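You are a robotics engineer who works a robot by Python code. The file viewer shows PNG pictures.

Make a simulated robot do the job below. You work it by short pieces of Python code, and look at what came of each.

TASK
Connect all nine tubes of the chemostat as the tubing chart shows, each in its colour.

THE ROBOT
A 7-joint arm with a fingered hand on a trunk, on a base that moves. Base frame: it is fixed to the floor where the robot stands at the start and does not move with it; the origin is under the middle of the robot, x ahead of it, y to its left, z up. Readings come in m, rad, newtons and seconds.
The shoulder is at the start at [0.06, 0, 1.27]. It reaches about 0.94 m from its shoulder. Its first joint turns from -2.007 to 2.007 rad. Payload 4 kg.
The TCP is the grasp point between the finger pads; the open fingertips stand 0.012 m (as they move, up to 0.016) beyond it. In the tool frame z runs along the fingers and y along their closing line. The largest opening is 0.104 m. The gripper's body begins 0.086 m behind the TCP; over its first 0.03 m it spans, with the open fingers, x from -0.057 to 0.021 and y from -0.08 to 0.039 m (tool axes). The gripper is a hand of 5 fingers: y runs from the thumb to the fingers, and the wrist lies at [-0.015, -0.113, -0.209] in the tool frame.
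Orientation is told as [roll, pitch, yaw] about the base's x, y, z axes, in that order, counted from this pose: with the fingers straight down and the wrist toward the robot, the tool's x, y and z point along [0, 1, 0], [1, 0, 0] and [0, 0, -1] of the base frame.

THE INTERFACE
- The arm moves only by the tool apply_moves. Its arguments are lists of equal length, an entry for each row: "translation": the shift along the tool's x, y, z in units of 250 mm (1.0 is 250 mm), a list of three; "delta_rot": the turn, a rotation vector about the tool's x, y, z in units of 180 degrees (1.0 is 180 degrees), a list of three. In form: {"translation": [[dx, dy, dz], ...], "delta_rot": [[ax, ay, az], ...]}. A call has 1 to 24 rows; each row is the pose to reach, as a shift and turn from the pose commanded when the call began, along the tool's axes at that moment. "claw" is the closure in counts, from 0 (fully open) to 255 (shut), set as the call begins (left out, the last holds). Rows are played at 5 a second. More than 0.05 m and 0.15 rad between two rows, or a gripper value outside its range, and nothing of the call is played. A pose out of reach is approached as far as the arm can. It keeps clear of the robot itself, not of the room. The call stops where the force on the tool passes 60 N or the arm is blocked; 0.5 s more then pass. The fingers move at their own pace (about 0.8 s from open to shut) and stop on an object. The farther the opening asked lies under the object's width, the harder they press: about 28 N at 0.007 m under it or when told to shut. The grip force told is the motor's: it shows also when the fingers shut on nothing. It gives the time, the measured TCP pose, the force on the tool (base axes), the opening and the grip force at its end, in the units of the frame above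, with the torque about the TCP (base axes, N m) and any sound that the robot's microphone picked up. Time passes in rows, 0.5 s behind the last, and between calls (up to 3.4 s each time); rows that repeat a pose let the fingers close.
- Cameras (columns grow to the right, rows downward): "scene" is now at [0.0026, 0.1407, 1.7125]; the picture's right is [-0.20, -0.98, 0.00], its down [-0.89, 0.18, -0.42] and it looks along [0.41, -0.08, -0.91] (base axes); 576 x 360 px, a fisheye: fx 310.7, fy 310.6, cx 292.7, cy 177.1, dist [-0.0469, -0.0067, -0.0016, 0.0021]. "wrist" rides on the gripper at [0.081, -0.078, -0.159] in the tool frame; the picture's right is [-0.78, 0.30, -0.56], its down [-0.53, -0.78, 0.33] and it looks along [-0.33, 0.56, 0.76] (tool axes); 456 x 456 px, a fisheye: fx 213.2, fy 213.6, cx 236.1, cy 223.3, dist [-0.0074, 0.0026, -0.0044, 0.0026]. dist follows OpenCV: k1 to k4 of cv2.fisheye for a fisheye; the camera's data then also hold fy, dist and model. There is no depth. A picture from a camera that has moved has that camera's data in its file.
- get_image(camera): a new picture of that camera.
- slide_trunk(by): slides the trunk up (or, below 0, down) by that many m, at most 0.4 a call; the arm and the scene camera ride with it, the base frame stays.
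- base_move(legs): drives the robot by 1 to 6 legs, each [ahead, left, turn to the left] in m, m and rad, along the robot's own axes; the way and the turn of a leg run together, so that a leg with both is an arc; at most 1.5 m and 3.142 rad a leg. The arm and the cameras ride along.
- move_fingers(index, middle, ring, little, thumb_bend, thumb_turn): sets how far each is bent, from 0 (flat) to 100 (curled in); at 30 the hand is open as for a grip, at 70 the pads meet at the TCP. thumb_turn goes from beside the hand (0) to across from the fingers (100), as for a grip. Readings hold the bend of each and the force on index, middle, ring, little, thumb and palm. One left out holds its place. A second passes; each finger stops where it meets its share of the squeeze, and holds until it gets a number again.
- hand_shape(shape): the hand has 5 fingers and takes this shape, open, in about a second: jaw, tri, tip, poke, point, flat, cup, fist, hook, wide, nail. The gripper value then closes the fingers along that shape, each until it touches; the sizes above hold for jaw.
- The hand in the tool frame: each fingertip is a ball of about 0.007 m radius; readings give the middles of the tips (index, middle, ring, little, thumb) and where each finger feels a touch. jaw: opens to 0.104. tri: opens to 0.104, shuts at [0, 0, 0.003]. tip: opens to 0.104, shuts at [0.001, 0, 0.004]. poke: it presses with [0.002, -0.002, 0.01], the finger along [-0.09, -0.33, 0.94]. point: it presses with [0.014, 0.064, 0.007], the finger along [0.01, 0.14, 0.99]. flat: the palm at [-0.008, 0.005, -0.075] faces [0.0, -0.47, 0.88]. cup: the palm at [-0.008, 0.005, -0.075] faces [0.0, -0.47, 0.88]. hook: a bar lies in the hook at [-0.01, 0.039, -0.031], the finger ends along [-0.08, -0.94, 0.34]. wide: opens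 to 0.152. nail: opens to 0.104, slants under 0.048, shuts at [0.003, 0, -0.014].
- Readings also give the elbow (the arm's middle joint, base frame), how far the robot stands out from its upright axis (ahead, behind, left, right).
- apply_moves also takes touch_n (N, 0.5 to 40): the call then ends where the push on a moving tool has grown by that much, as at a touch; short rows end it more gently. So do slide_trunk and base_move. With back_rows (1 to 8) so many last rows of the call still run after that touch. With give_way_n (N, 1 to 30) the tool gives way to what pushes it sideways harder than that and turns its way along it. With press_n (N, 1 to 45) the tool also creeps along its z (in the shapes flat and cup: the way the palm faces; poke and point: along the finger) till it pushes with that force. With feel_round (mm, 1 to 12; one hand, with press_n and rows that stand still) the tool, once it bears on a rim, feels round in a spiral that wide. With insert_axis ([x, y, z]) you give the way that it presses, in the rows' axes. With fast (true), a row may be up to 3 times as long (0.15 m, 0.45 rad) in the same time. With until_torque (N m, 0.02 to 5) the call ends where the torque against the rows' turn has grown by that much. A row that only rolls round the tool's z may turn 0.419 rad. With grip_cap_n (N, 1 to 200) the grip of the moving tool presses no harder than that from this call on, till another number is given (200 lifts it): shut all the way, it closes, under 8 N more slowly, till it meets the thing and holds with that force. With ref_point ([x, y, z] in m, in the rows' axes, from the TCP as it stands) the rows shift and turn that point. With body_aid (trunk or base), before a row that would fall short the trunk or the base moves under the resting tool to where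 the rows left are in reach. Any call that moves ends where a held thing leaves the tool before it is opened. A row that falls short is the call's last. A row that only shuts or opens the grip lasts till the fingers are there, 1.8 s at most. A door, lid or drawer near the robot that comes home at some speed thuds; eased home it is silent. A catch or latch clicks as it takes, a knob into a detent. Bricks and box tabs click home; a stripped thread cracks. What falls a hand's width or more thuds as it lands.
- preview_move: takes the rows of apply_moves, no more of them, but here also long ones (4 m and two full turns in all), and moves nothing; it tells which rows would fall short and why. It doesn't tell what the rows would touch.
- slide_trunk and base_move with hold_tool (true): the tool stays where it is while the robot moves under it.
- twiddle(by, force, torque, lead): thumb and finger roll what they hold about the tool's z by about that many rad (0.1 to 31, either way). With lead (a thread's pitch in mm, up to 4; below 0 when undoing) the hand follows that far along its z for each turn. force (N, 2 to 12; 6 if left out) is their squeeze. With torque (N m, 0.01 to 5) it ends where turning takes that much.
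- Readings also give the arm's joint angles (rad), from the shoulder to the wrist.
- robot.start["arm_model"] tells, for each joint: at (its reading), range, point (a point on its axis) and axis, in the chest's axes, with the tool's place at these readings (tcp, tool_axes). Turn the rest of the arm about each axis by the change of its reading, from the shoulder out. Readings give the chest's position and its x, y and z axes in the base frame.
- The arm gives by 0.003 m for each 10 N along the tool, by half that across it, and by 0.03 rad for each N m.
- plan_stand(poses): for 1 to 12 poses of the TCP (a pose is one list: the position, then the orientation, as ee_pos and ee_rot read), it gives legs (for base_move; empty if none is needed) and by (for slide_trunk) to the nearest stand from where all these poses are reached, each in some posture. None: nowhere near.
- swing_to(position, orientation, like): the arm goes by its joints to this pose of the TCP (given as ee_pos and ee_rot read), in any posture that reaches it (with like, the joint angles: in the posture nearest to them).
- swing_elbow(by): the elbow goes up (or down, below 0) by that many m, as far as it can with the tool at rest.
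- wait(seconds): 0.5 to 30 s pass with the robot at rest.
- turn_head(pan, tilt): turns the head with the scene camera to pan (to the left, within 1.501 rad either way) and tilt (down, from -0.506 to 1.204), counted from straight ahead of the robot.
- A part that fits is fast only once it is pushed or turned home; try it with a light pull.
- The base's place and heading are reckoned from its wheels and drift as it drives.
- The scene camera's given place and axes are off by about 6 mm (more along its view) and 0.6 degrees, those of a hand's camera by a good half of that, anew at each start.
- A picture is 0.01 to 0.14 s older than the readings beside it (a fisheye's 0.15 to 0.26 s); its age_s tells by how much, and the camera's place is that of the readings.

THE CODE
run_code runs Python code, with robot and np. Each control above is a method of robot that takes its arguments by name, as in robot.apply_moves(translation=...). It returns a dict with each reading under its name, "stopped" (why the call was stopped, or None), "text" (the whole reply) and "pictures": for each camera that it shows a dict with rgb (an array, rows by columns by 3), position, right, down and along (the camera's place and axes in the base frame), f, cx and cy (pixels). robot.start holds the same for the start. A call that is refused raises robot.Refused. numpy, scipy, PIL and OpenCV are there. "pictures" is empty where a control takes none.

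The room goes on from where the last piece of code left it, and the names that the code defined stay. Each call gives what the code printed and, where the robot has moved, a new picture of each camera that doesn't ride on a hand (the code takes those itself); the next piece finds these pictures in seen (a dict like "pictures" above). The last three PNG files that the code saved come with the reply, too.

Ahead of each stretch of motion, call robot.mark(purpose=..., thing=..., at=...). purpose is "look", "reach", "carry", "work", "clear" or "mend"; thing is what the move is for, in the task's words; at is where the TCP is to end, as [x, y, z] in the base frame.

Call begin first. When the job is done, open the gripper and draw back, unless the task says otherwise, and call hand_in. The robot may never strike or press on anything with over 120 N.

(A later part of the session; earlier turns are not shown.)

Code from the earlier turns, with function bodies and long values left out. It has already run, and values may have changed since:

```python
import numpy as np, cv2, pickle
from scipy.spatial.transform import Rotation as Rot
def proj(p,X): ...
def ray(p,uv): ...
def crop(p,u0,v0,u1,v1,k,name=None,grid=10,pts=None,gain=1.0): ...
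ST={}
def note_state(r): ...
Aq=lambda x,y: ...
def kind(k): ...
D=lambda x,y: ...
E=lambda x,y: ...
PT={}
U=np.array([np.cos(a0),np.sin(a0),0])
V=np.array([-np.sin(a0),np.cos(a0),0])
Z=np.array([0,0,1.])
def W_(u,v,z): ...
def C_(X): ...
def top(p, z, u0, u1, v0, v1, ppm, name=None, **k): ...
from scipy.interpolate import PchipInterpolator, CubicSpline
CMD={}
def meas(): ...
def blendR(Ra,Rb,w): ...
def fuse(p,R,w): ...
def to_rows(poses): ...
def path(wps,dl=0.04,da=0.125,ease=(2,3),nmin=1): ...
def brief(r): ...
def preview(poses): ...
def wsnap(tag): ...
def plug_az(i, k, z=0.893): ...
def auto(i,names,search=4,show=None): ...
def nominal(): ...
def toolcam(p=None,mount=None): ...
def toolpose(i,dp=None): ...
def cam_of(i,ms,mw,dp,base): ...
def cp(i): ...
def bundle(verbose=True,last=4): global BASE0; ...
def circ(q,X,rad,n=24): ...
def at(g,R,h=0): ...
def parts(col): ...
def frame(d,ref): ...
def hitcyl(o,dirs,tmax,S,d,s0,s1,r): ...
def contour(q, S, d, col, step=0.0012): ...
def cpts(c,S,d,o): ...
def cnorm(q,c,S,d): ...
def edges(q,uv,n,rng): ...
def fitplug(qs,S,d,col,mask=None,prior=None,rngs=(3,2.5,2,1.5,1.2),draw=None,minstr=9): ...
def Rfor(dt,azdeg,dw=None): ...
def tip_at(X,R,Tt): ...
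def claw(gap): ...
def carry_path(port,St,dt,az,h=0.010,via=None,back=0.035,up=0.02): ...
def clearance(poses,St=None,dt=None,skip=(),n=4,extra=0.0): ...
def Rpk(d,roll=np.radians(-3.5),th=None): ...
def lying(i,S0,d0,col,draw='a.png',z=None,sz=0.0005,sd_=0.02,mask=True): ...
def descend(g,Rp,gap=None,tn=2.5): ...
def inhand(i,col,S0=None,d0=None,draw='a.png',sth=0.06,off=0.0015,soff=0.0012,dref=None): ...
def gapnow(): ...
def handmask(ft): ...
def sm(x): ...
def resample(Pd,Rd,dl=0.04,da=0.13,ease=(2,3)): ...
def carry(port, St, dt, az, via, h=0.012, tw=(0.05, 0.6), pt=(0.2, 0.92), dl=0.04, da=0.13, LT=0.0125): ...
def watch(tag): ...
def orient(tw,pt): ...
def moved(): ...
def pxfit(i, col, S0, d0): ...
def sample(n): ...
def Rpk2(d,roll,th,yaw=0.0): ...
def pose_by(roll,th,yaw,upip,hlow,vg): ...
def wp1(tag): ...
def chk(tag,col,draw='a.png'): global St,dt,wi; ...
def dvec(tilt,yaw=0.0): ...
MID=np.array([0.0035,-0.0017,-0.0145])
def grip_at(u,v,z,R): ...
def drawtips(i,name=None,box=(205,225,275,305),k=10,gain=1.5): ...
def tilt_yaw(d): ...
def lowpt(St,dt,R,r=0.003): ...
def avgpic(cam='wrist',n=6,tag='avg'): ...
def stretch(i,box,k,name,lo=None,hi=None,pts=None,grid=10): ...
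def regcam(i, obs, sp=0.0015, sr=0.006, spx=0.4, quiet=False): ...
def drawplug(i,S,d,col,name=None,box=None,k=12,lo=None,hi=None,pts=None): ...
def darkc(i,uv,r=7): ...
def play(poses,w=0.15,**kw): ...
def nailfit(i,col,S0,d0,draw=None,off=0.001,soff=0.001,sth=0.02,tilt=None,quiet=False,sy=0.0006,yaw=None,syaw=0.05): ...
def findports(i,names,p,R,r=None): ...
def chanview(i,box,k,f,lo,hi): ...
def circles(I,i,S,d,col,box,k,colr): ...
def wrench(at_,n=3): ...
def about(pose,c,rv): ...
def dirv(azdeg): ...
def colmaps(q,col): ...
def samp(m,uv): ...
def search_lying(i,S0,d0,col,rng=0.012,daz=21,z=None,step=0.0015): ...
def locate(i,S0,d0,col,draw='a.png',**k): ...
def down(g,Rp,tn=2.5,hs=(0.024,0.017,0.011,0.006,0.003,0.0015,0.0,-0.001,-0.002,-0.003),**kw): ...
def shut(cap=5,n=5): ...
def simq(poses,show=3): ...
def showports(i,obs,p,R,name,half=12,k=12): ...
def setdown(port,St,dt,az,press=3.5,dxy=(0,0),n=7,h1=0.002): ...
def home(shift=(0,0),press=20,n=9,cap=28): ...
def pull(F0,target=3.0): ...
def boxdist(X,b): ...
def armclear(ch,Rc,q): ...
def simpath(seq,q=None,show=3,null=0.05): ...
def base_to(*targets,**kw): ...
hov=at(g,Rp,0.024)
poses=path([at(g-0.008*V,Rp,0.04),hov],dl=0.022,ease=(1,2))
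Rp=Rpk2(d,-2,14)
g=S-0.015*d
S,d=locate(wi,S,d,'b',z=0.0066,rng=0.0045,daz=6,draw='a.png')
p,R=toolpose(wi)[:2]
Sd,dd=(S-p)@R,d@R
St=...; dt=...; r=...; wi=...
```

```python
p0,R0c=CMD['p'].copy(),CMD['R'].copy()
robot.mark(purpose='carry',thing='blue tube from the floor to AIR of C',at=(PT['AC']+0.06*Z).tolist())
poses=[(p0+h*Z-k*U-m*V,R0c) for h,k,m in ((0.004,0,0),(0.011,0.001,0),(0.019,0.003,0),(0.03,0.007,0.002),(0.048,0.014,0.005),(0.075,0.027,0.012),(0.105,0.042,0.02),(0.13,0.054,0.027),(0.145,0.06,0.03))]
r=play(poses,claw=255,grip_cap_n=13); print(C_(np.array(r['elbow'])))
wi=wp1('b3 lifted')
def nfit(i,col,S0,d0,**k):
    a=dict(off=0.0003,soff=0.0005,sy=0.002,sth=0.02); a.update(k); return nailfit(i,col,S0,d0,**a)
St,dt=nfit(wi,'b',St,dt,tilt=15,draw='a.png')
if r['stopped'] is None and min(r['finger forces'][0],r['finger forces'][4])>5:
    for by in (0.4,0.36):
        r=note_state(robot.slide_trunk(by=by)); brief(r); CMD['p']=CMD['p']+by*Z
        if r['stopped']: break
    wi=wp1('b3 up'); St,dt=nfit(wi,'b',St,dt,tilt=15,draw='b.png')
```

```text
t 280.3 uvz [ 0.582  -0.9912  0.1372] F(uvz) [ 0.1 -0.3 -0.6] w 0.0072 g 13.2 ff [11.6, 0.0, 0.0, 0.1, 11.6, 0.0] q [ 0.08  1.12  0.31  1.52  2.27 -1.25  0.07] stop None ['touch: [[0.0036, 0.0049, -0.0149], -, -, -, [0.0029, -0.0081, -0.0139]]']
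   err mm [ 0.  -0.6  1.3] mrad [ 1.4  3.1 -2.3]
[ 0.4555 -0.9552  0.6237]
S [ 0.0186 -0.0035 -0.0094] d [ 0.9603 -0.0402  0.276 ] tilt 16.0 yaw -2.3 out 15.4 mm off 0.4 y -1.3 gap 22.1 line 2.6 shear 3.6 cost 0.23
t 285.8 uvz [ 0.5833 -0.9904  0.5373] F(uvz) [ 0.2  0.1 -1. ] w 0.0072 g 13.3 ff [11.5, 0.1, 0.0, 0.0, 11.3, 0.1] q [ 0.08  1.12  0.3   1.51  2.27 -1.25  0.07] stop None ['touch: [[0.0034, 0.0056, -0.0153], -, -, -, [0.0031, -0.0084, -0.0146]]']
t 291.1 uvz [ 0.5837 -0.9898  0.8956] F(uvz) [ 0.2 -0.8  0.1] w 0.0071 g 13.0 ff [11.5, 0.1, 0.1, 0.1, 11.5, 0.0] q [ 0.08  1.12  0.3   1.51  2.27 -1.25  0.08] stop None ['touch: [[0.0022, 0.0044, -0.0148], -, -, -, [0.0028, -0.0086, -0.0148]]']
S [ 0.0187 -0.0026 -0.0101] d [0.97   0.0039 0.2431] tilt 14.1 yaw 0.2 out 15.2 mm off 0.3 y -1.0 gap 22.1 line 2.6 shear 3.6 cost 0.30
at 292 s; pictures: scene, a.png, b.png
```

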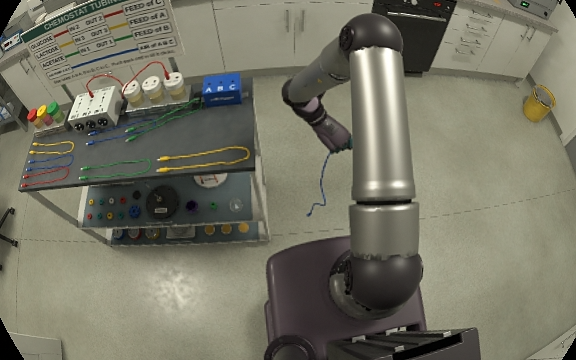

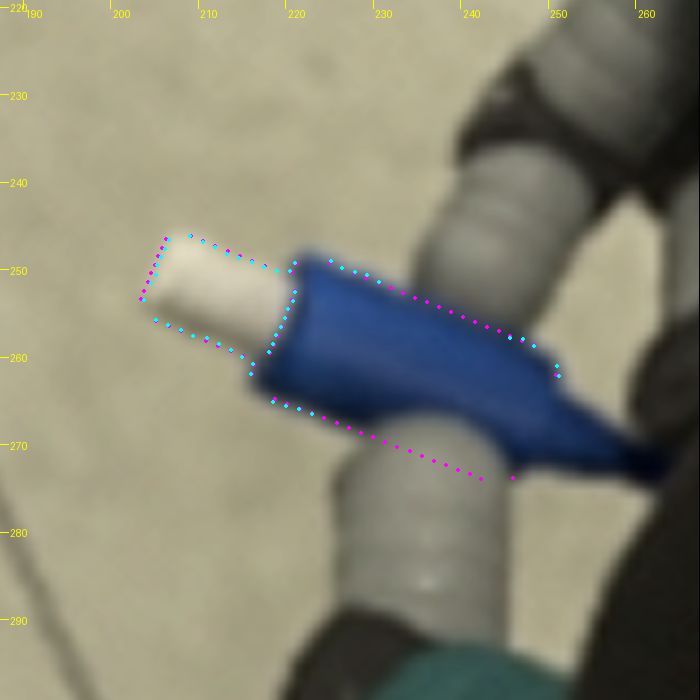

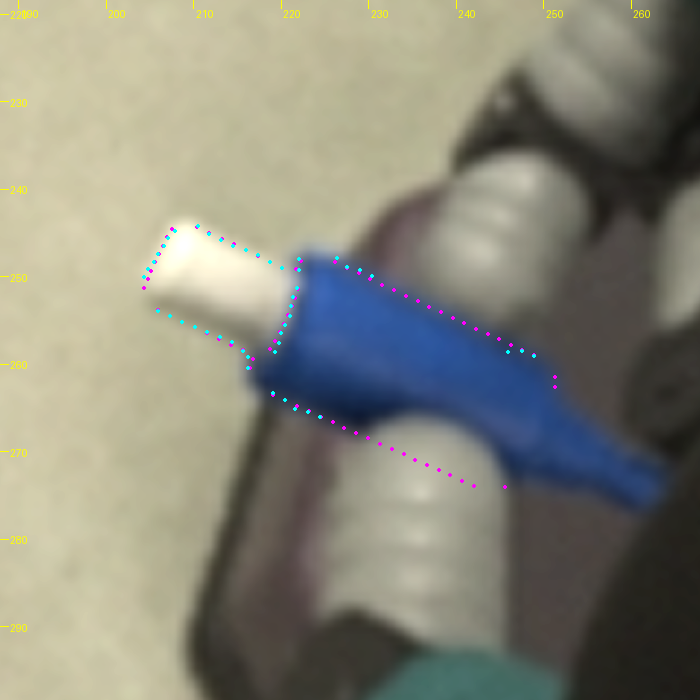

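```python
p,R=meas(); print(C_(p-CMD['p'])); fuse(p,R,0.6)
def Rapr(azx,phi,rho,dt):
    # plug direction: azimuth azx (cart frame), pitched down by phi; hand rolled by rho about the plug (thumb going down)
    h=dirv(azx); dw=np.cos(np.radians(phi))*h-np.sin(np.radians(phi))*Z
    n0=-np.sin(np.radians(phi))*h-np.cos(np.radians(phi))*Z      # fingers' way at rho=0
    n=Rot.from_rotvec(-np.radians(rho)*dw).apply(n0)
    et=np.array([0,0,1.])-dt[2]*dt; et/=np.linalg.norm(et)
    return np.array([dw,n,np.cross(dw,n)]).T@np.array([dt,et,np.cross(dt,et)])
def apr_of(R,dt):
    dw=R@dt; c=C_(dw); azx=np.degrees(np.arctan2(c[1],c[0])); phi=np.degrees(np.arcsin(-dw[2]))
    Q=R@Rapr(azx,phi,0,dt).T; return azx,phi,-np.degrees(Rot.from_matrix(Q).as_rotvec()@dw)
a_,f_,r_=apr_of(CMD['R'],dt); print(a_,f_,r_)
print(np.abs(Rapr(115,90,90,dt)-Rfor(dt,25)).max())
s=np.linspace(0,1,300)
Rd=Rot.from_matrix([Rapr(a_+(115-a_)*sm(x/0.85*0.9+0.05*(x>0)*0)**1.0,f_+(90-f_)*sm((x-0.35)/0.65),r_+(90-r_)*sm((x-0.3)/0.65),dt) for x in s])
P0=C_(CMD['p']); Pc=PchipInterpolator([0,0.5,1],[P0,(0.56,-1.0,1.08),(0.55,-0.98,1.22)])(s)
poses=resample(Pc[:,0:1]*U+Pc[:,1:2]*V+Pc[:,2:3]*Z,Rd,0.04,0.138)
print(len(poses)); preview(poses); simq(poses)
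```

```text
[ 0.0017  0.0008 -0.0005]
-47.35485683939098 0.18859773657382117 1.9478427611360312
3.3306690738754696e-16
35
24 rows; every row is in reach
fingertips at the last pose, as now bent (base frame): [[0.856, -0.712, 1.22], [0.836, -0.749, 1.243], [0.836, -0.752, 1.261], [0.835, -0.754, 1.274], [0.871, -0.728, 1.222]]
0 [ 0.1   1.09  0.33  1.54  2.25 -1.26  0.07] e 0.0000 elbow [ 0.45 -0.96  1.39]
3 [ 0.15  0.85  0.4   1.8   2.07 -1.19 -0.08] e 0.0000 elbow [ 0.41 -0.97  1.46]
6 [ 0.21  0.65  0.43  2.03  1.84 -1.03 -0.25] e 0.0000 elbow [ 0.35 -0.98  1.51]
9 [ 0.23  0.52  0.43  2.18  1.57 -0.93 -0.39] e 0.0000 elbow [ 0.31 -0.97  1.54]
12 [ 0.2   0.44  0.4   2.3   1.28 -0.94 -0.49] e 0.0000 elbow [ 0.29 -0.96  1.55]
15 [ 0.19  0.41  0.35  2.42  0.89 -1.02 -0.52] e 0.0000 elbow [ 0.28 -0.96  1.55]
18 [ 0.24  0.43  0.27  2.54  0.4  -1.17 -0.53] e 0.0000 elbow [ 0.29 -0.97  1.55]
21 [ 0.36  0.47  0.11  2.58 -0.19 -1.35 -0.59] e 0.0000 elbow [ 0.29 -0.99  1.54]
24 [ 0.52  0.51 -0.03  2.52 -0.8  -1.46 -0.68] e 0.0000 elbow [ 0.3  -1.02  1.54]
27 [ 0.63  0.53 -0.09  2.36 -1.29 -1.52 -0.74] e 0.0000 elbow [ 0.29 -1.04  1.54]
30 [ 0.7   0.52 -0.06  2.16 -1.67 -1.57 -0.77] e 0.0000 elbow [ 0.28 -1.05  1.54]
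33 [ 0.72  0.43 -0.    2.05 -1.87 -1.57 -0.77] e 0.0000 elbow [ 0.26 -1.03  1.55]
34 [ 0.73  0.4   0.01  2.05 -1.88 -1.56 -0.75] e 0.0000 elbow [ 0.25 -1.02  1.56]
at 292 s; pictures: scene
```

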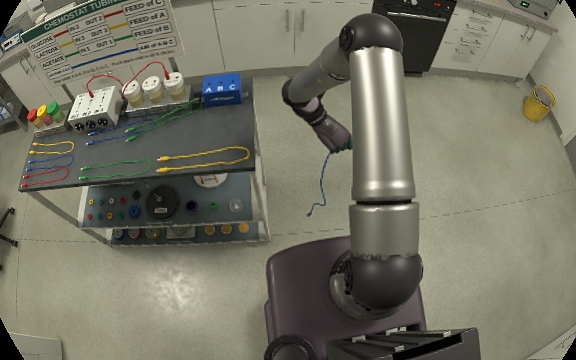

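```python
Pc=PchipInterpolator([0,0.5,1],[P0,(0.65,-1.0,1.05),(0.62,-0.97,1.21)])(s)
poses=resample(Pc[:,0:1]*U+Pc[:,1:2]*V+Pc[:,2:3]*Z,Rd,0.04,0.138); print(len(poses))
r=play(poses[:16])
if not r['stopped']: r=play(poses[16:])
print(r['fingertips'][0],r['fingertips'][4],r.get('touch'))
r=note_state(robot.turn_head(pan=-0.05,tilt=0.8))
si,wi=wsnap('b3 turned')
res=[nfit(wi,'b',MID+0.015*dvec(tl,yw),dvec(tl,yw),sth=0.3) for tl,yw in ((14,0),(5,0),(-5,3),(10,8))]
drawplug(wi,*res[1],'b','a.png',k=14)
crop(cp(wi),0,0,456,456,2.2,'w.png',grid=50,gain=1.1)
crop(cp(si),0,0,576,360,2.2,'s.png',grid=50)
```

```text
35
t 296.4 uvz [ 0.65   -1.0001  1.0652] F(uvz) [-0.7  0.1  0.4] w 0.0071 g 12.5 ff [11.3, 0.0, 0.0, 0.1, 11.5, 0.1] q [ 0.06  0.62  0.18  2.13  0.87 -0.94 -0.55] stop None ['touch: [[0.0036, 0.0046, -0.014], -, -, -, [0.0026, -0.0087, -0.0144]]']
   err mm [ 0.1 -0.4  0.5] mrad [ 2.3 -1.2 -0.1]
t 301.2 uvz [ 0.6199 -0.9695  1.2101] F(uvz) [-0.   0.5 -0.5] w 0.0068 g 13.3 ff [11.4, 0.1, 0.0, 0.0, 11.4, 0.1] q [ 0.26  0.55 -0.4   1.89 -1.65 -1.66 -0.72] stop None ['touch: [[0.0043, 0.0049, -0.014], -, -, -, [0.0024, -0.0074, -0.0148]]']
   err mm [-0.1  0.5  0.1] mrad [3.3 2.3 0.9]
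[0.0047, 0.0094, -0.0135] [0.0022, -0.013, -0.0157] [[0.0043, 0.0049, -0.014], None, None, None, [0.0024, -0.0074, -0.0148]]
S [ 0.0125  0.001  -0.0077] d [0.7694 0.3201 0.5528] tilt 35.7 yaw 18.7 out 12.5 mm off 0.3 y -1.1 gap 22.3 line 3.6 shear 2.8 cost 0.47
S [ 0.019  -0.0022 -0.0145] d [0.9989 0.0458 0.0088] tilt 0.5 yaw 2.6 out 16.2 mm off 0.4 y -1.0 gap 22.3 line 3.6 shear 2.8 cost 0.30
S [ 0.019  -0.0022 -0.0146] d [0.9991 0.0423 0.005 ] tilt 0.3 yaw 2.4 out 16.2 mm off 0.4 y -1.0 gap 22.3 line 3.6 shear 2.8 cost 0.32
S [ 0.0125  0.001  -0.0077] d [0.7697 0.3203 0.5523] tilt 35.7 yaw 18.7 out 12.5 mm off 0.3 y -1.1 gap 22.3 line 3.6 shear 2.8 cost 0.48
at 304 s; pictures: scene, a.png, w.png, s.png
```

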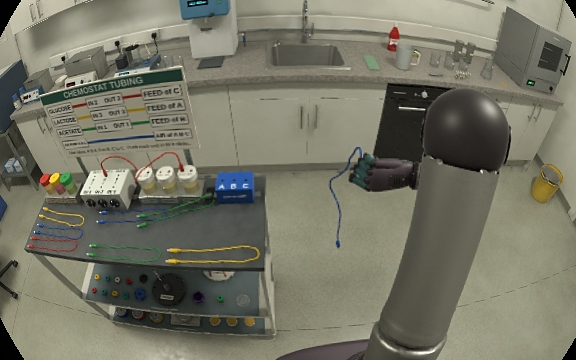

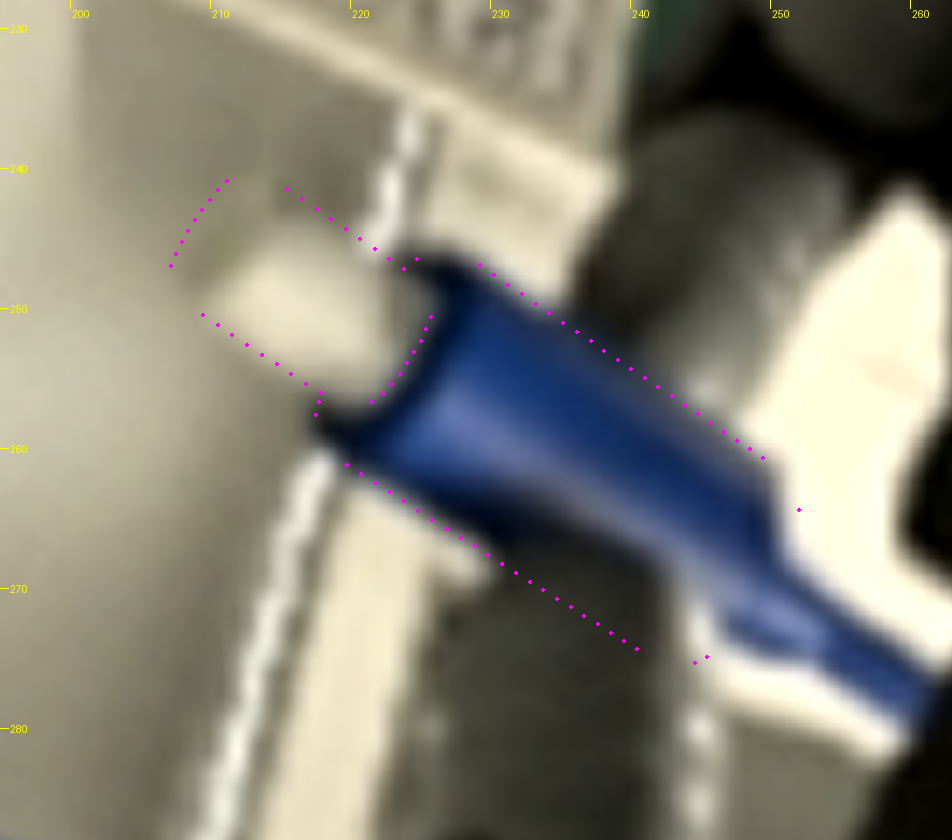

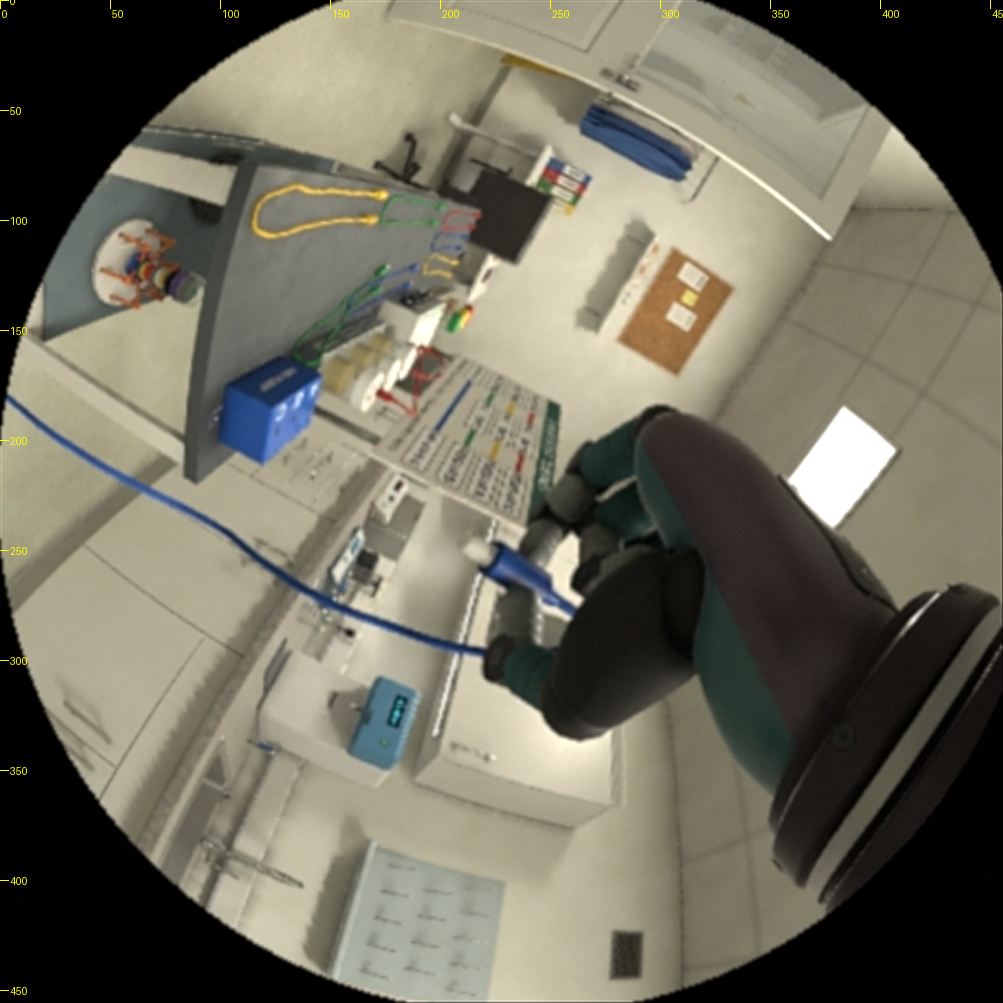

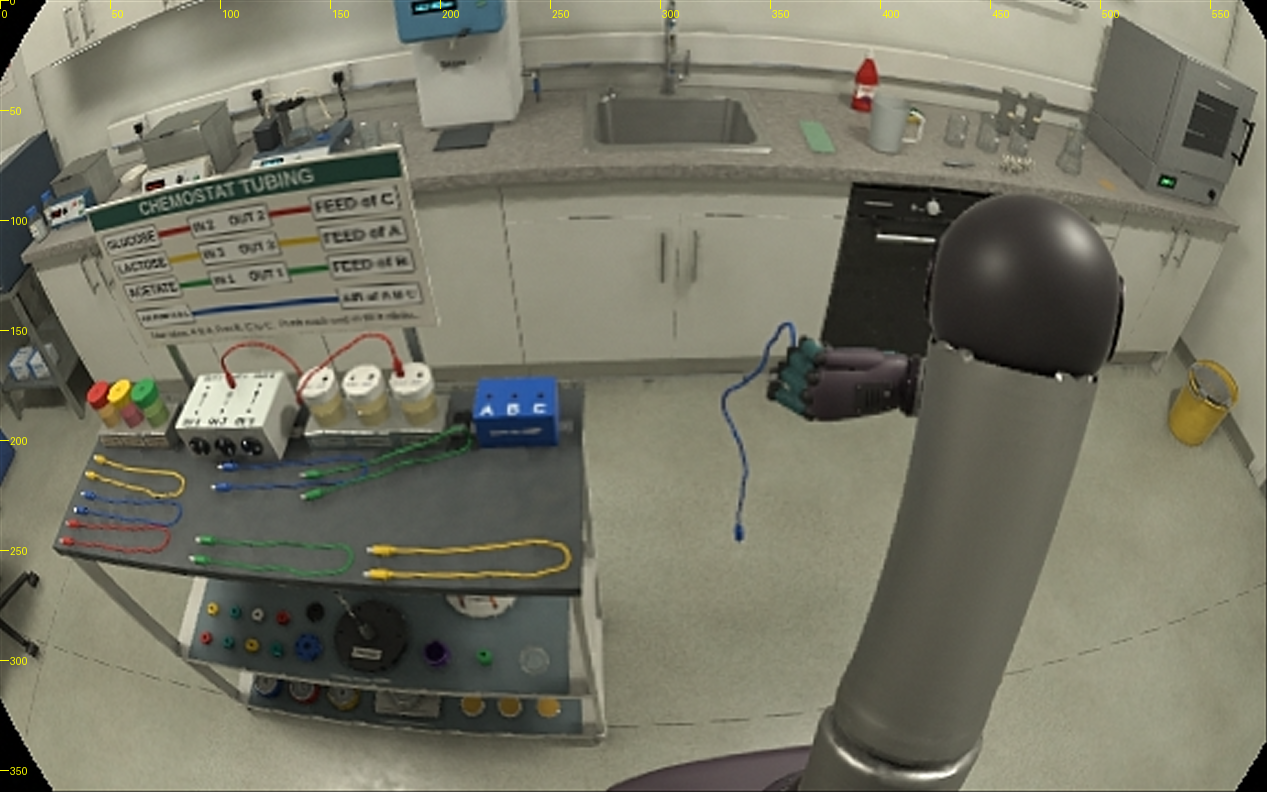

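```python
qs,qw=cp(si),cp(wi)
def on_vplane(qa,uva,qb,uvb):
    o=np.array(qb['position']); r_=ray(qb,uvb)[0]; n=np.cross(r_,Z); a=np.array(qa['position']); ra=ray(qa,uva)[0]
    return a+ra*((o-a)@n)/(ra@n)
for uv in ((336,246),(337,225),(338.5,212),(329.5,185)):
    print(uv,np.round(C_(on_vplane(qs,uv,qw,(5,182))),3),np.round(C_(on_vplane(qs,uv,qw,(105,243))),3))
print(C_(np.array(qs['position'])),ST['trunk travel left (down, up)'])
```

```text
(336, 246) [ 0.675 -0.98   0.756] [ 0.662 -0.976  0.777]
(337, 225) [ 0.687 -0.972  0.87 ] [ 0.673 -0.967  0.89 ]
(338.5, 212) [ 0.691 -0.969  0.936] [ 0.676 -0.965  0.955]
(329.5, 185) [ 0.734 -0.939  1.015] [ 0.715 -0.934  1.036]
[ 0.107  -0.7883  1.6996] [-0.812, 0.178]
at 304 s; pictures: none, as the robot has not moved
```

```python
St,dt=nfit(wi,'b',*res[1],tilt=-3,sth=0.05)
Rk=CMD['R'].copy(); R8=blendR(Rk,Rfor(dt,25),0.5)
wps=[grip_at(0.60,-0.94,1.33,Rk),grip_at(0.60,-0.81,1.37,Rk),grip_at(0.60,-0.685,1.355,Rk),grip_at(0.612,-0.61,1.26,Rk),grip_at(0.645,-0.535,1.16,Rk),grip_at(0.70,-0.50,1.11,R8)]
poses=path(wps,dl=0.033,ease=(3,2)); print(len(poses)); preview(poses); simq(poses,4); clearance(poses)
r=play(poses)
si,wi=wsnap('b3 laid')
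res=[nfit(wi,'b',MID+0.016*dvec(tl,yw),dvec(tl,yw),sth=0.3) for tl,yw in ((0,0),(-8,3),(-16,3),(-5,8))]
drawplug(wi,*res[1],'b','a.png',k=14)
crop(cp(wi),0,0,456,456,2.2,'w.png',grid=50,gain=1.1)
crop(cp(si),80,80,380,300,4,'s.png',grid=50)
```

```text
S [ 0.0192 -0.0024 -0.0149] d [ 0.9994  0.03   -0.0153] tilt -0.9 yaw 1.7 out 16.4 mm off 0.4 y -0.9 gap 22.3 line 3.6 shear 2.8 cost 0.33
25
24 rows; every row is in reach
fingertips at the last pose, as now bent (base frame): [[0.827, -0.199, 1.109], [0.805, -0.238, 1.127], [0.805, -0.242, 1.144], [0.802, -0.245, 1.157], [0.842, -0.215, 1.111]]
0 [ 0.28  0.53 -0.37  1.88 -1.67 -1.64 -0.69] e 0.0000 elbow [ 0.31 -0.98  1.53]
4 [ 0.28  0.28 -0.29  1.86 -1.71 -1.57 -0.42] e 0.0000 elbow [ 0.23 -0.96  1.57]
8 [ 0.09  0.08 -0.15  1.92 -1.64 -1.27 -0.25] e 0.0000 elbow [ 0.17 -0.94  1.58]
12 [-0.11  0.08  0.03  1.95 -1.47 -0.92 -0.28] e 0.0000 elbow [ 0.17 -0.93  1.58]
16 [-0.25  0.32  0.14  1.96 -1.11 -0.78 -0.68] e 0.0000 elbow [ 0.25 -0.91  1.56]
20 [-0.38  0.66  0.16  1.81 -0.82 -0.78 -1.02] e 0.0000 elbow [ 0.34 -0.86  1.51]
24 [-0.43  0.97  0.14  1.52 -0.74 -0.88 -1.18] e 0.0000 elbow [ 0.4  -0.81  1.43]
clearance: ['vC/ttip row24 139mm', 'plug FC/ttip row24 140mm', 'table/cam row24 141mm', 'vB/itip row24 160mm']
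t 309.9 uvz [ 0.7052 -0.4939  1.1157] F(uvz) [ 0.4 -0.5  0.3] w 0.0067 g 13.0 ff [11.5, 0.0, 0.1, 0.0, 11.0, 0.0] q [-0.49  0.93  0.04  1.57 -0.72 -0.91 -1.12] stop None ['touch: [[0.0033, 0.0051, -0.0126], -, -, -, [0.0037, -0.0084, -0.0136]]']
   err mm [ 1.   2.1 -1.5] mrad [ 2.6 -0.6 -1.4]
t 310.6 uvz [ 0.7129 -0.4919  1.111 ] F(uvz) [-1.  -0.1 -0.7] w 0.0067 g 12.8 ff [11.5, 0.0, 0.0, 0.0, 11.0, 0.0] q [-0.49  0.96  0.04  1.53 -0.72 -0.92 -1.13] stop None ['touch: [[0.0024, 0.0051, -0.0137], -, -, -, [0.0033, -0.0075, -0.0137]]']
   err mm [ 0.2  0.2 -0.8] mrad [-7.8  0.  -0.4]
S [ 0.0188 -0.0017 -0.0133] d [0.9954 0.0904 0.0308] tilt 1.8 yaw 5.2 out 15.4 mm off 0.4 y -0.9 gap 22.1 line -0.5 shear 2.1 cost 0.47
S [ 0.0188 -0.0017 -0.0133] d [0.9955 0.0902 0.0298] tilt 1.7 yaw 5.2 out 15.4 mm off 0.4 y -0.9 gap 22.1 line -0.5 shear 2.1 cost 0.48
S [ 0.0183  0.0007 -0.0199] d [ 0.9189  0.1414 -0.3683] tilt -21.8 yaw 8.1 out 16.2 mm off 0.3 y 0.6 gap 22.1 line -0.5 shear 2.1 cost 0.39
S [ 0.0165  0.0032 -0.0154] d [ 0.934   0.3429 -0.1007] tilt -6.2 yaw 20.1 out 14.2 mm off 0.3 y 0.5 gap 22.1 line -0.5 shear 2.1 cost 0.56
at 311 s; pictures: scene, a.png, w.png, s.png
```

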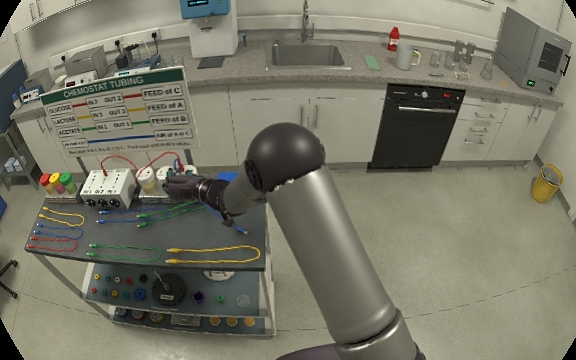

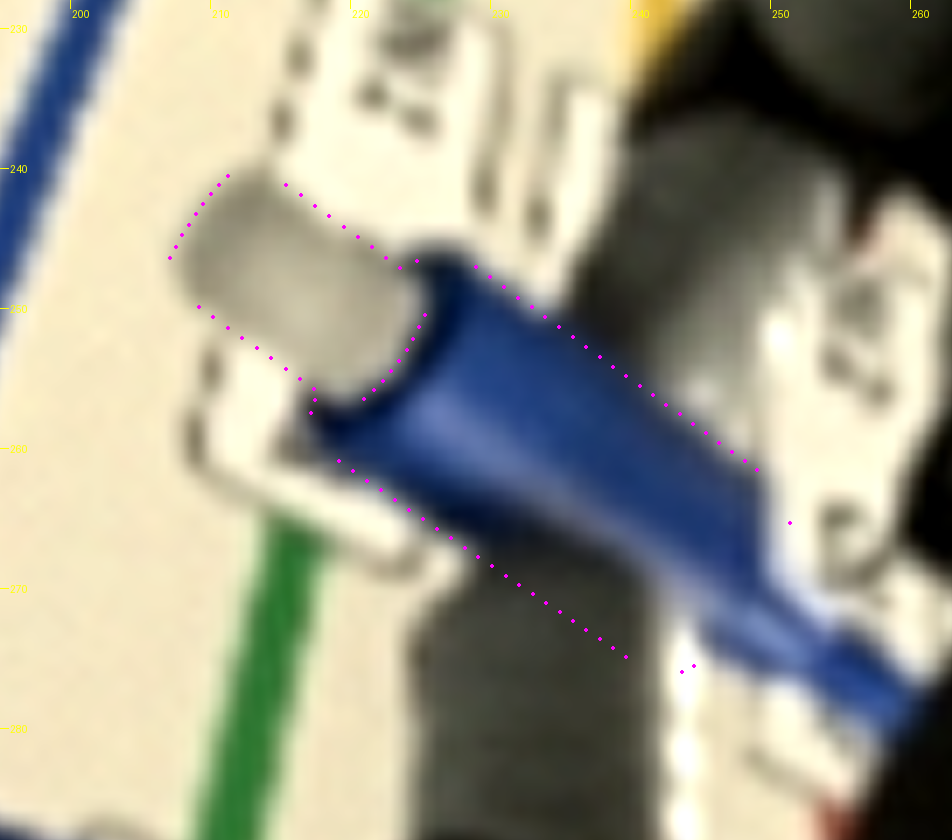

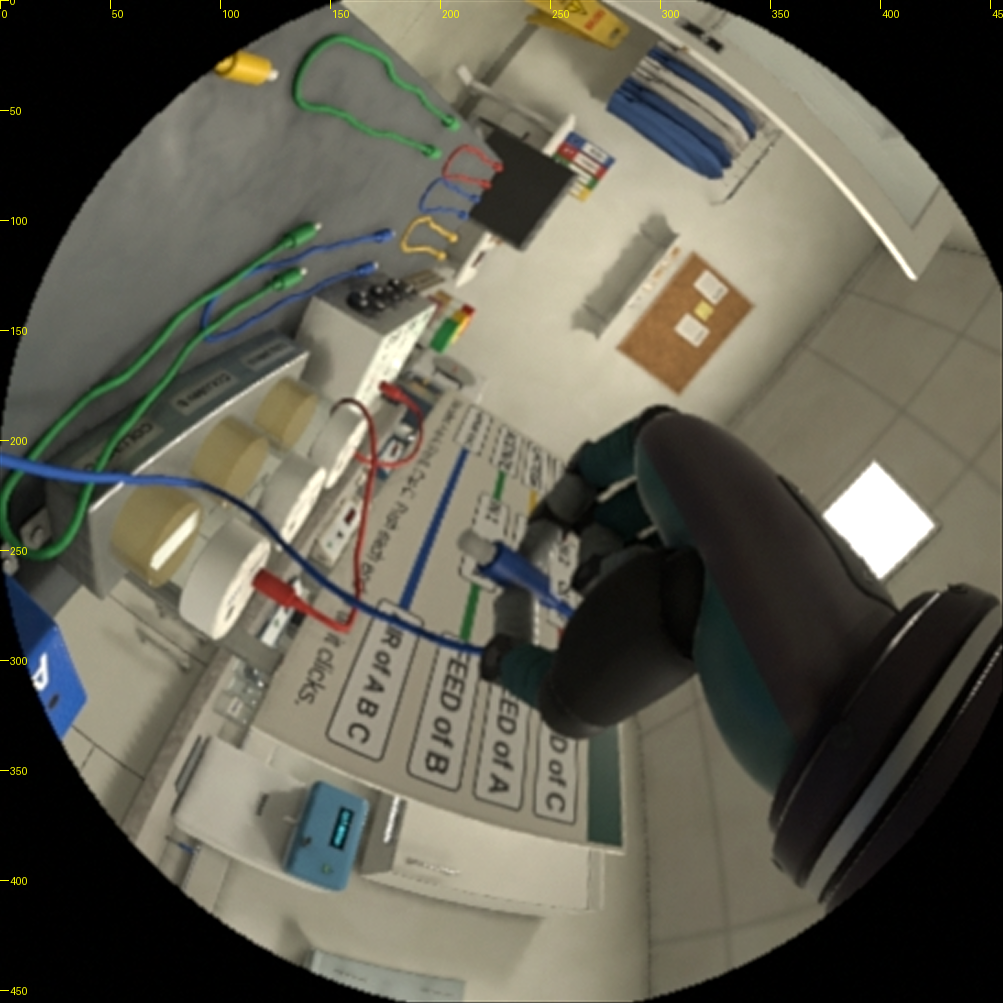

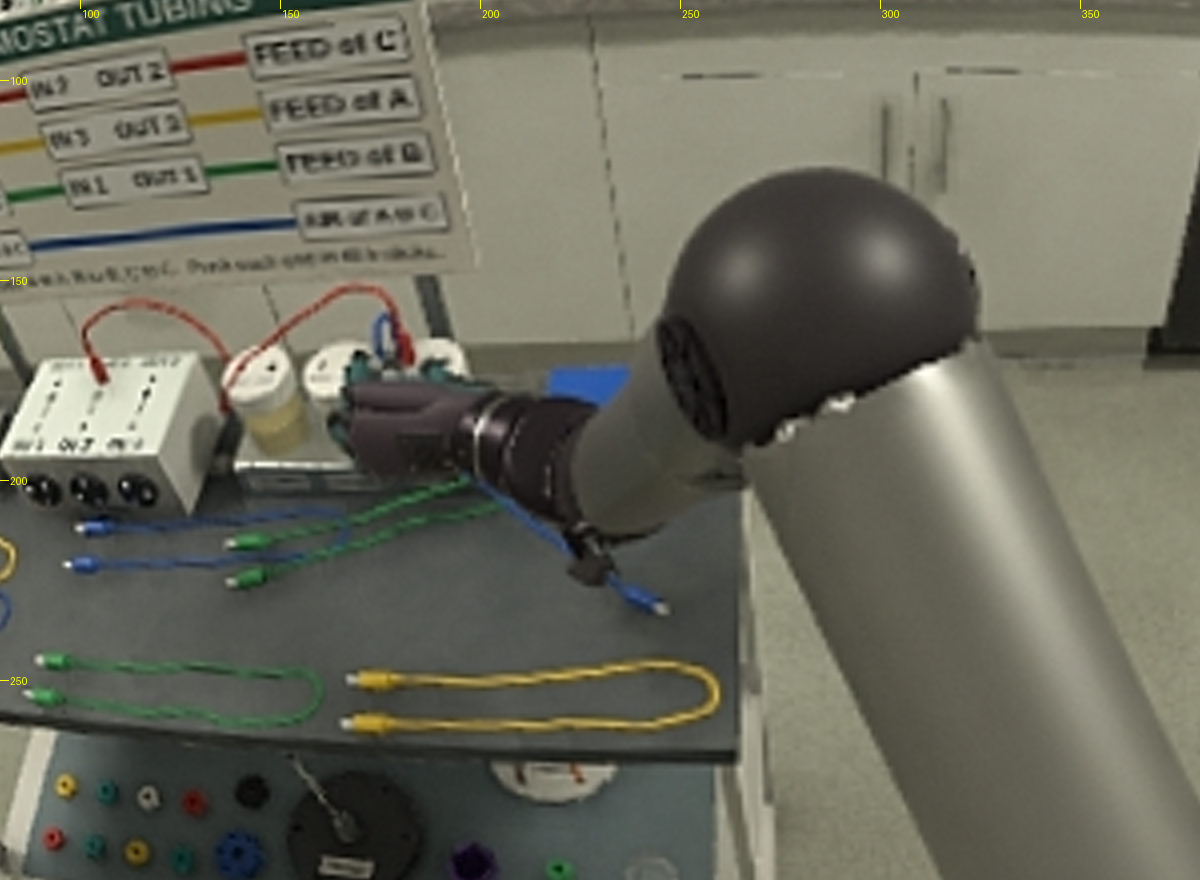

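```python
St,dt=nfit(wi,'b',*res[1],tilt=-3,sth=0.03)
R9=Rfor(dt,27); Tt=St+0.012*dt
goal=tip_at(PT['AC']+0.078*Z,R9,Tt)
wps=[grip_at(0.712,-0.575,1.108,blendR(CMD['R'],R9,0.4)),grip_at(0.775,-0.585,1.105,blendR(CMD['R'],R9,0.8)),grip_at(0.82,-0.545,1.107,R9),goal]
poses=path(wps,dl=0.028,ease=(2,3)); preview(poses); clearance(poses)
r=play(poses)
wi=avgpic(n=3,tag='hover AC')
res=[nfit(wi,'b',MID+0.016*dvec(tl,yw),dvec(tl,yw),sth=0.3) for tl,yw in ((0,3),(-8,3),(-5,8))]
drawplug(wi,*res[1],'b','a.png',k=14)
crop(cp(wi),0,0,456,456,2.2,'w.png',grid=50,gain=1.1,pts=proj(cp(wi),[PT[k] for k in('FA','AA','FB','AB','FC','AC','PA','PB','PC')]))
si=avgpic('scene',2); crop(cp(si),80,80,380,300,4,'s.png',grid=50)
```

```text
S [ 0.0194 -0.0021 -0.0142] d [ 0.9977  0.0515 -0.0439] tilt -2.5 yaw 3.0 out 16.0 mm off 0.7 y -0.8 gap 22.1 line -0.5 shear 2.1 cost 0.64
12 rows; every row is in reach
fingertips at the last pose, as now bent (base frame): [[0.948, -0.152, 1.108], [0.925, -0.193, 1.119], [0.923, -0.199, 1.136], [0.918, -0.203, 1.148], [0.963, -0.167, 1.111]]
clearance: ['chart/tprox row11 45mm', 'air/cam row10 63mm', 'plug FC/idip row11 63mm', 'post1/itip row11 80mm']
t 313.9 uvz [ 0.8405 -0.4914  1.1117] F(uvz) [-0.   0.5  0.9] w 0.0068 g 13.1 ff [11.9, 0.1, 0.0, 0.0, 11.7, 0.0] q [-0.42  1.26 -0.03  0.96 -0.92 -0.93 -0.93] stop None ['touch: [[0.0033, 0.005, -0.0134], -, -, -, [0.0032, -0.0083, -0.0145]]']
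   err mm [-1.2  0.7 -1.1] mrad [-5.2 -0.1 -2. ]
S [ 0.0195 -0.0029 -0.0145] d [ 0.9978  0.0031 -0.0657] tilt -3.8 yaw 0.2 out 16.1 mm off 0.7 y -0.8 gap 22.1 line -0.5 shear 2.1 cost 0.52
S [ 0.0195 -0.0029 -0.0145] d [ 0.9978  0.001  -0.0667] tilt -3.8 yaw 0.1 out 16.1 mm off 0.8 y -0.8 gap 22.1 line -0.5 shear 2.1 cost 0.56
S [ 0.0195 -0.0029 -0.0144] d [ 0.998   0.0043 -0.063 ] tilt -3.6 yaw 0.2 out 16.0 mm off 0.8 y -0.8 gap 22.1 line -0.5 shear 2.1 cost 0.55
at 314 s; pictures: scene, a.png, w.png, s.png
```

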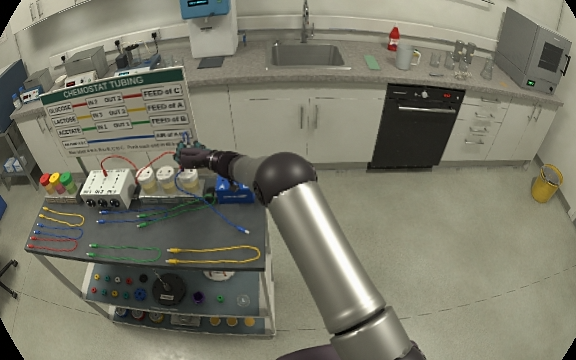

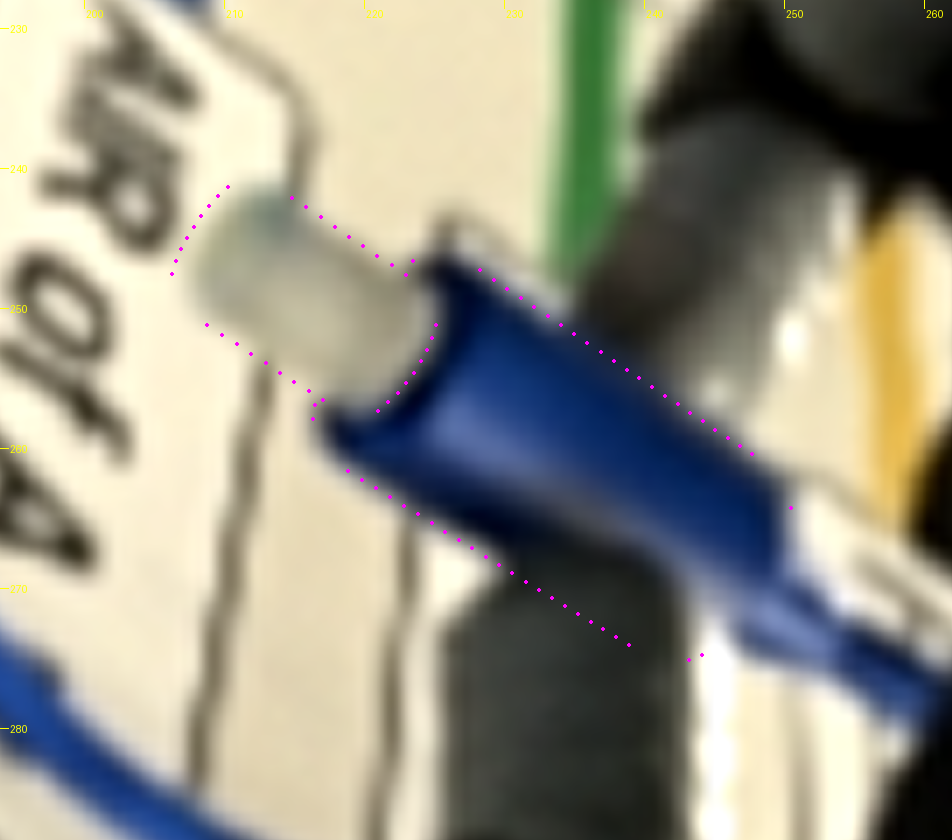

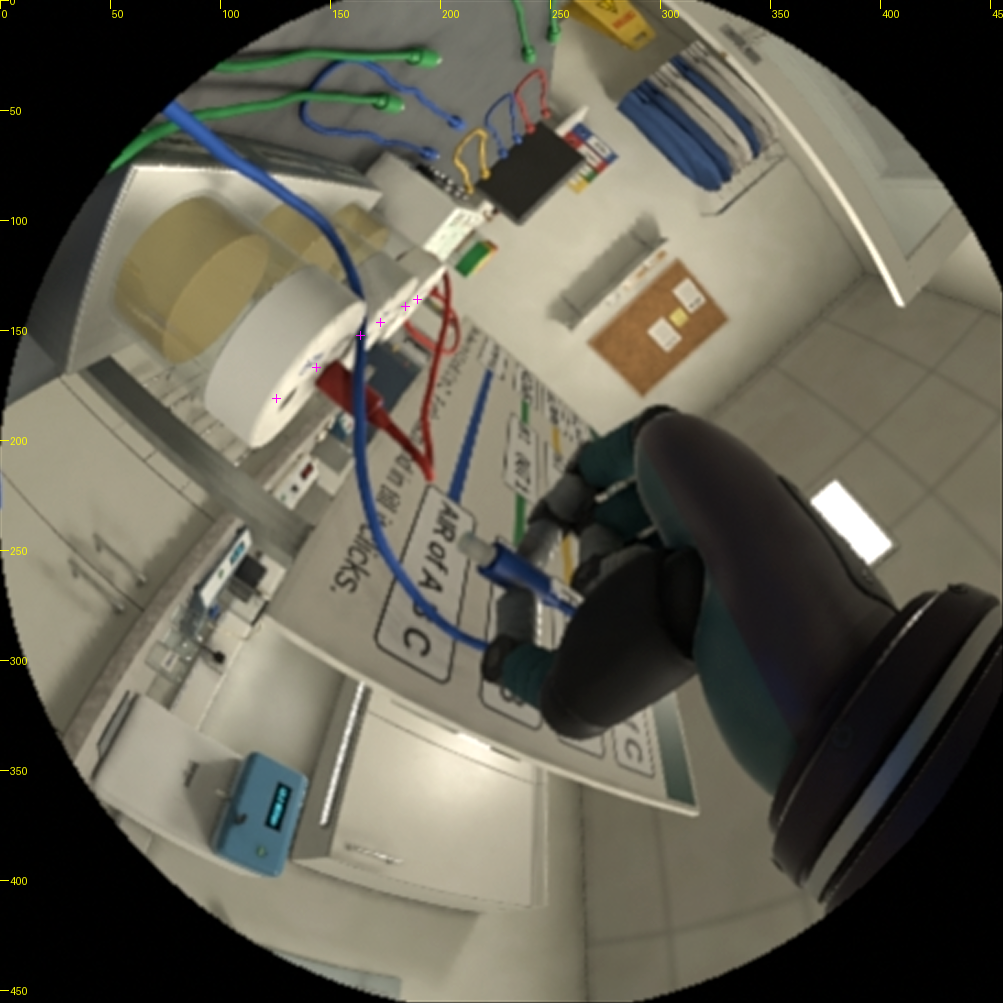

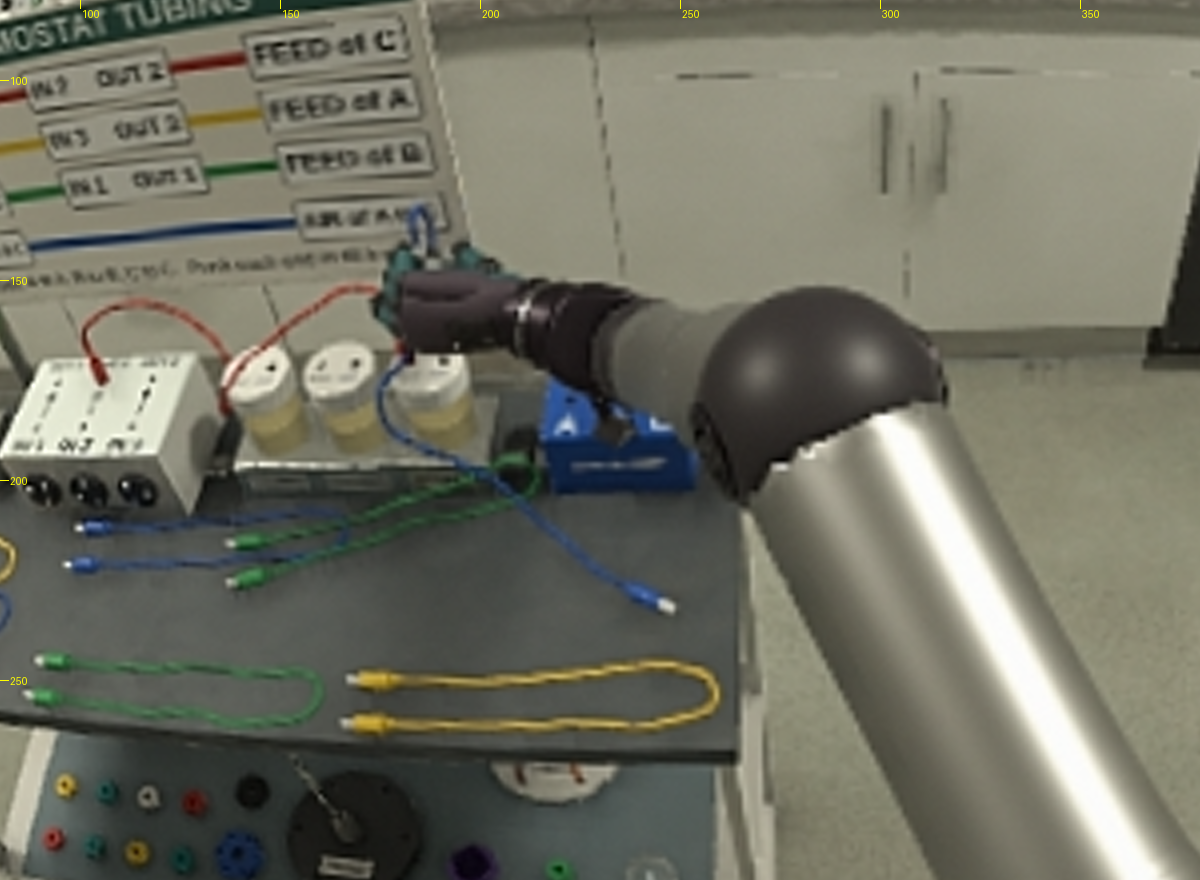

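```python
def densify(P,n=20):
    P=np.array(P,float); s=np.r_[0,np.cumsum(np.linalg.norm(np.diff(P,axis=0),axis=1))]; t=np.linspace(0,s[-1],n*len(P))
    return CubicSpline(s,P)(t) if len(P)>2 else P[0]+(P[1]-P[0])*(t/s[-1])[:,None]
def stereo(qa,Pa,qb,Pb):
    B=ray(qb,densify(Pb)); ob=np.array(qb['position']); oa=np.array(qa['position']); out=[]
    for uv in Pa:
        a=ray(qa,uv)[0]; n=np.cross(a,B); nn=np.linalg.norm(n,axis=1); dist=np.abs(n@(ob-oa))/nn; k=np.argmin(dist)
        t=np.cross(ob-oa,B[k])@n[k]/nn[k]**2; out.append(oa+t*a); print(uv,np.round(C_(out[-1]),3),'miss %.1f'%(dist[k]*1000),k)
    return np.array(out)
qs,qw=cp(si),cp(wi)
X=stereo(qw,[(163,195),(163,170),(163,150),(158,120),(145,98),(110,73),(78,48)],qs,[(184,166),(181,169.5),(175.3,177),(176,185),(185,193),(197,197),(210,205.5),(225,220)])
stretch(wi,(95,115,205,215),10,'a.png',lo=20,hi=255,pts=proj(cp(wi),[PT[k] for k in('FA','AA','FB','AB','FC','AC')]))
stretch(si,(145,125,215,205),13,'s.png',lo=10,hi=255,pts=proj(cp(si),[PT[k] for k in('FA','AA','FB','AB','FC','AC')]))
```

```text
(163, 195) [ 0.836 -0.477  1.031] miss 7.3 0
(163, 170) [ 0.825 -0.463  1.017] miss 0.4 8
(163, 150) [ 0.819 -0.445  1.004] miss 0.7 20
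(158, 120) [ 0.803 -0.435  0.981] miss 0.8 36
(145, 98) [ 0.791 -0.444  0.961] miss 0.6 50
(110, 73) [ 0.781 -0.484  0.939] miss 0.1 76
(78, 48) [ 0.77  -0.522  0.93 ] miss 0.3 98
at 314 s; pictures: a.png, s.png
```

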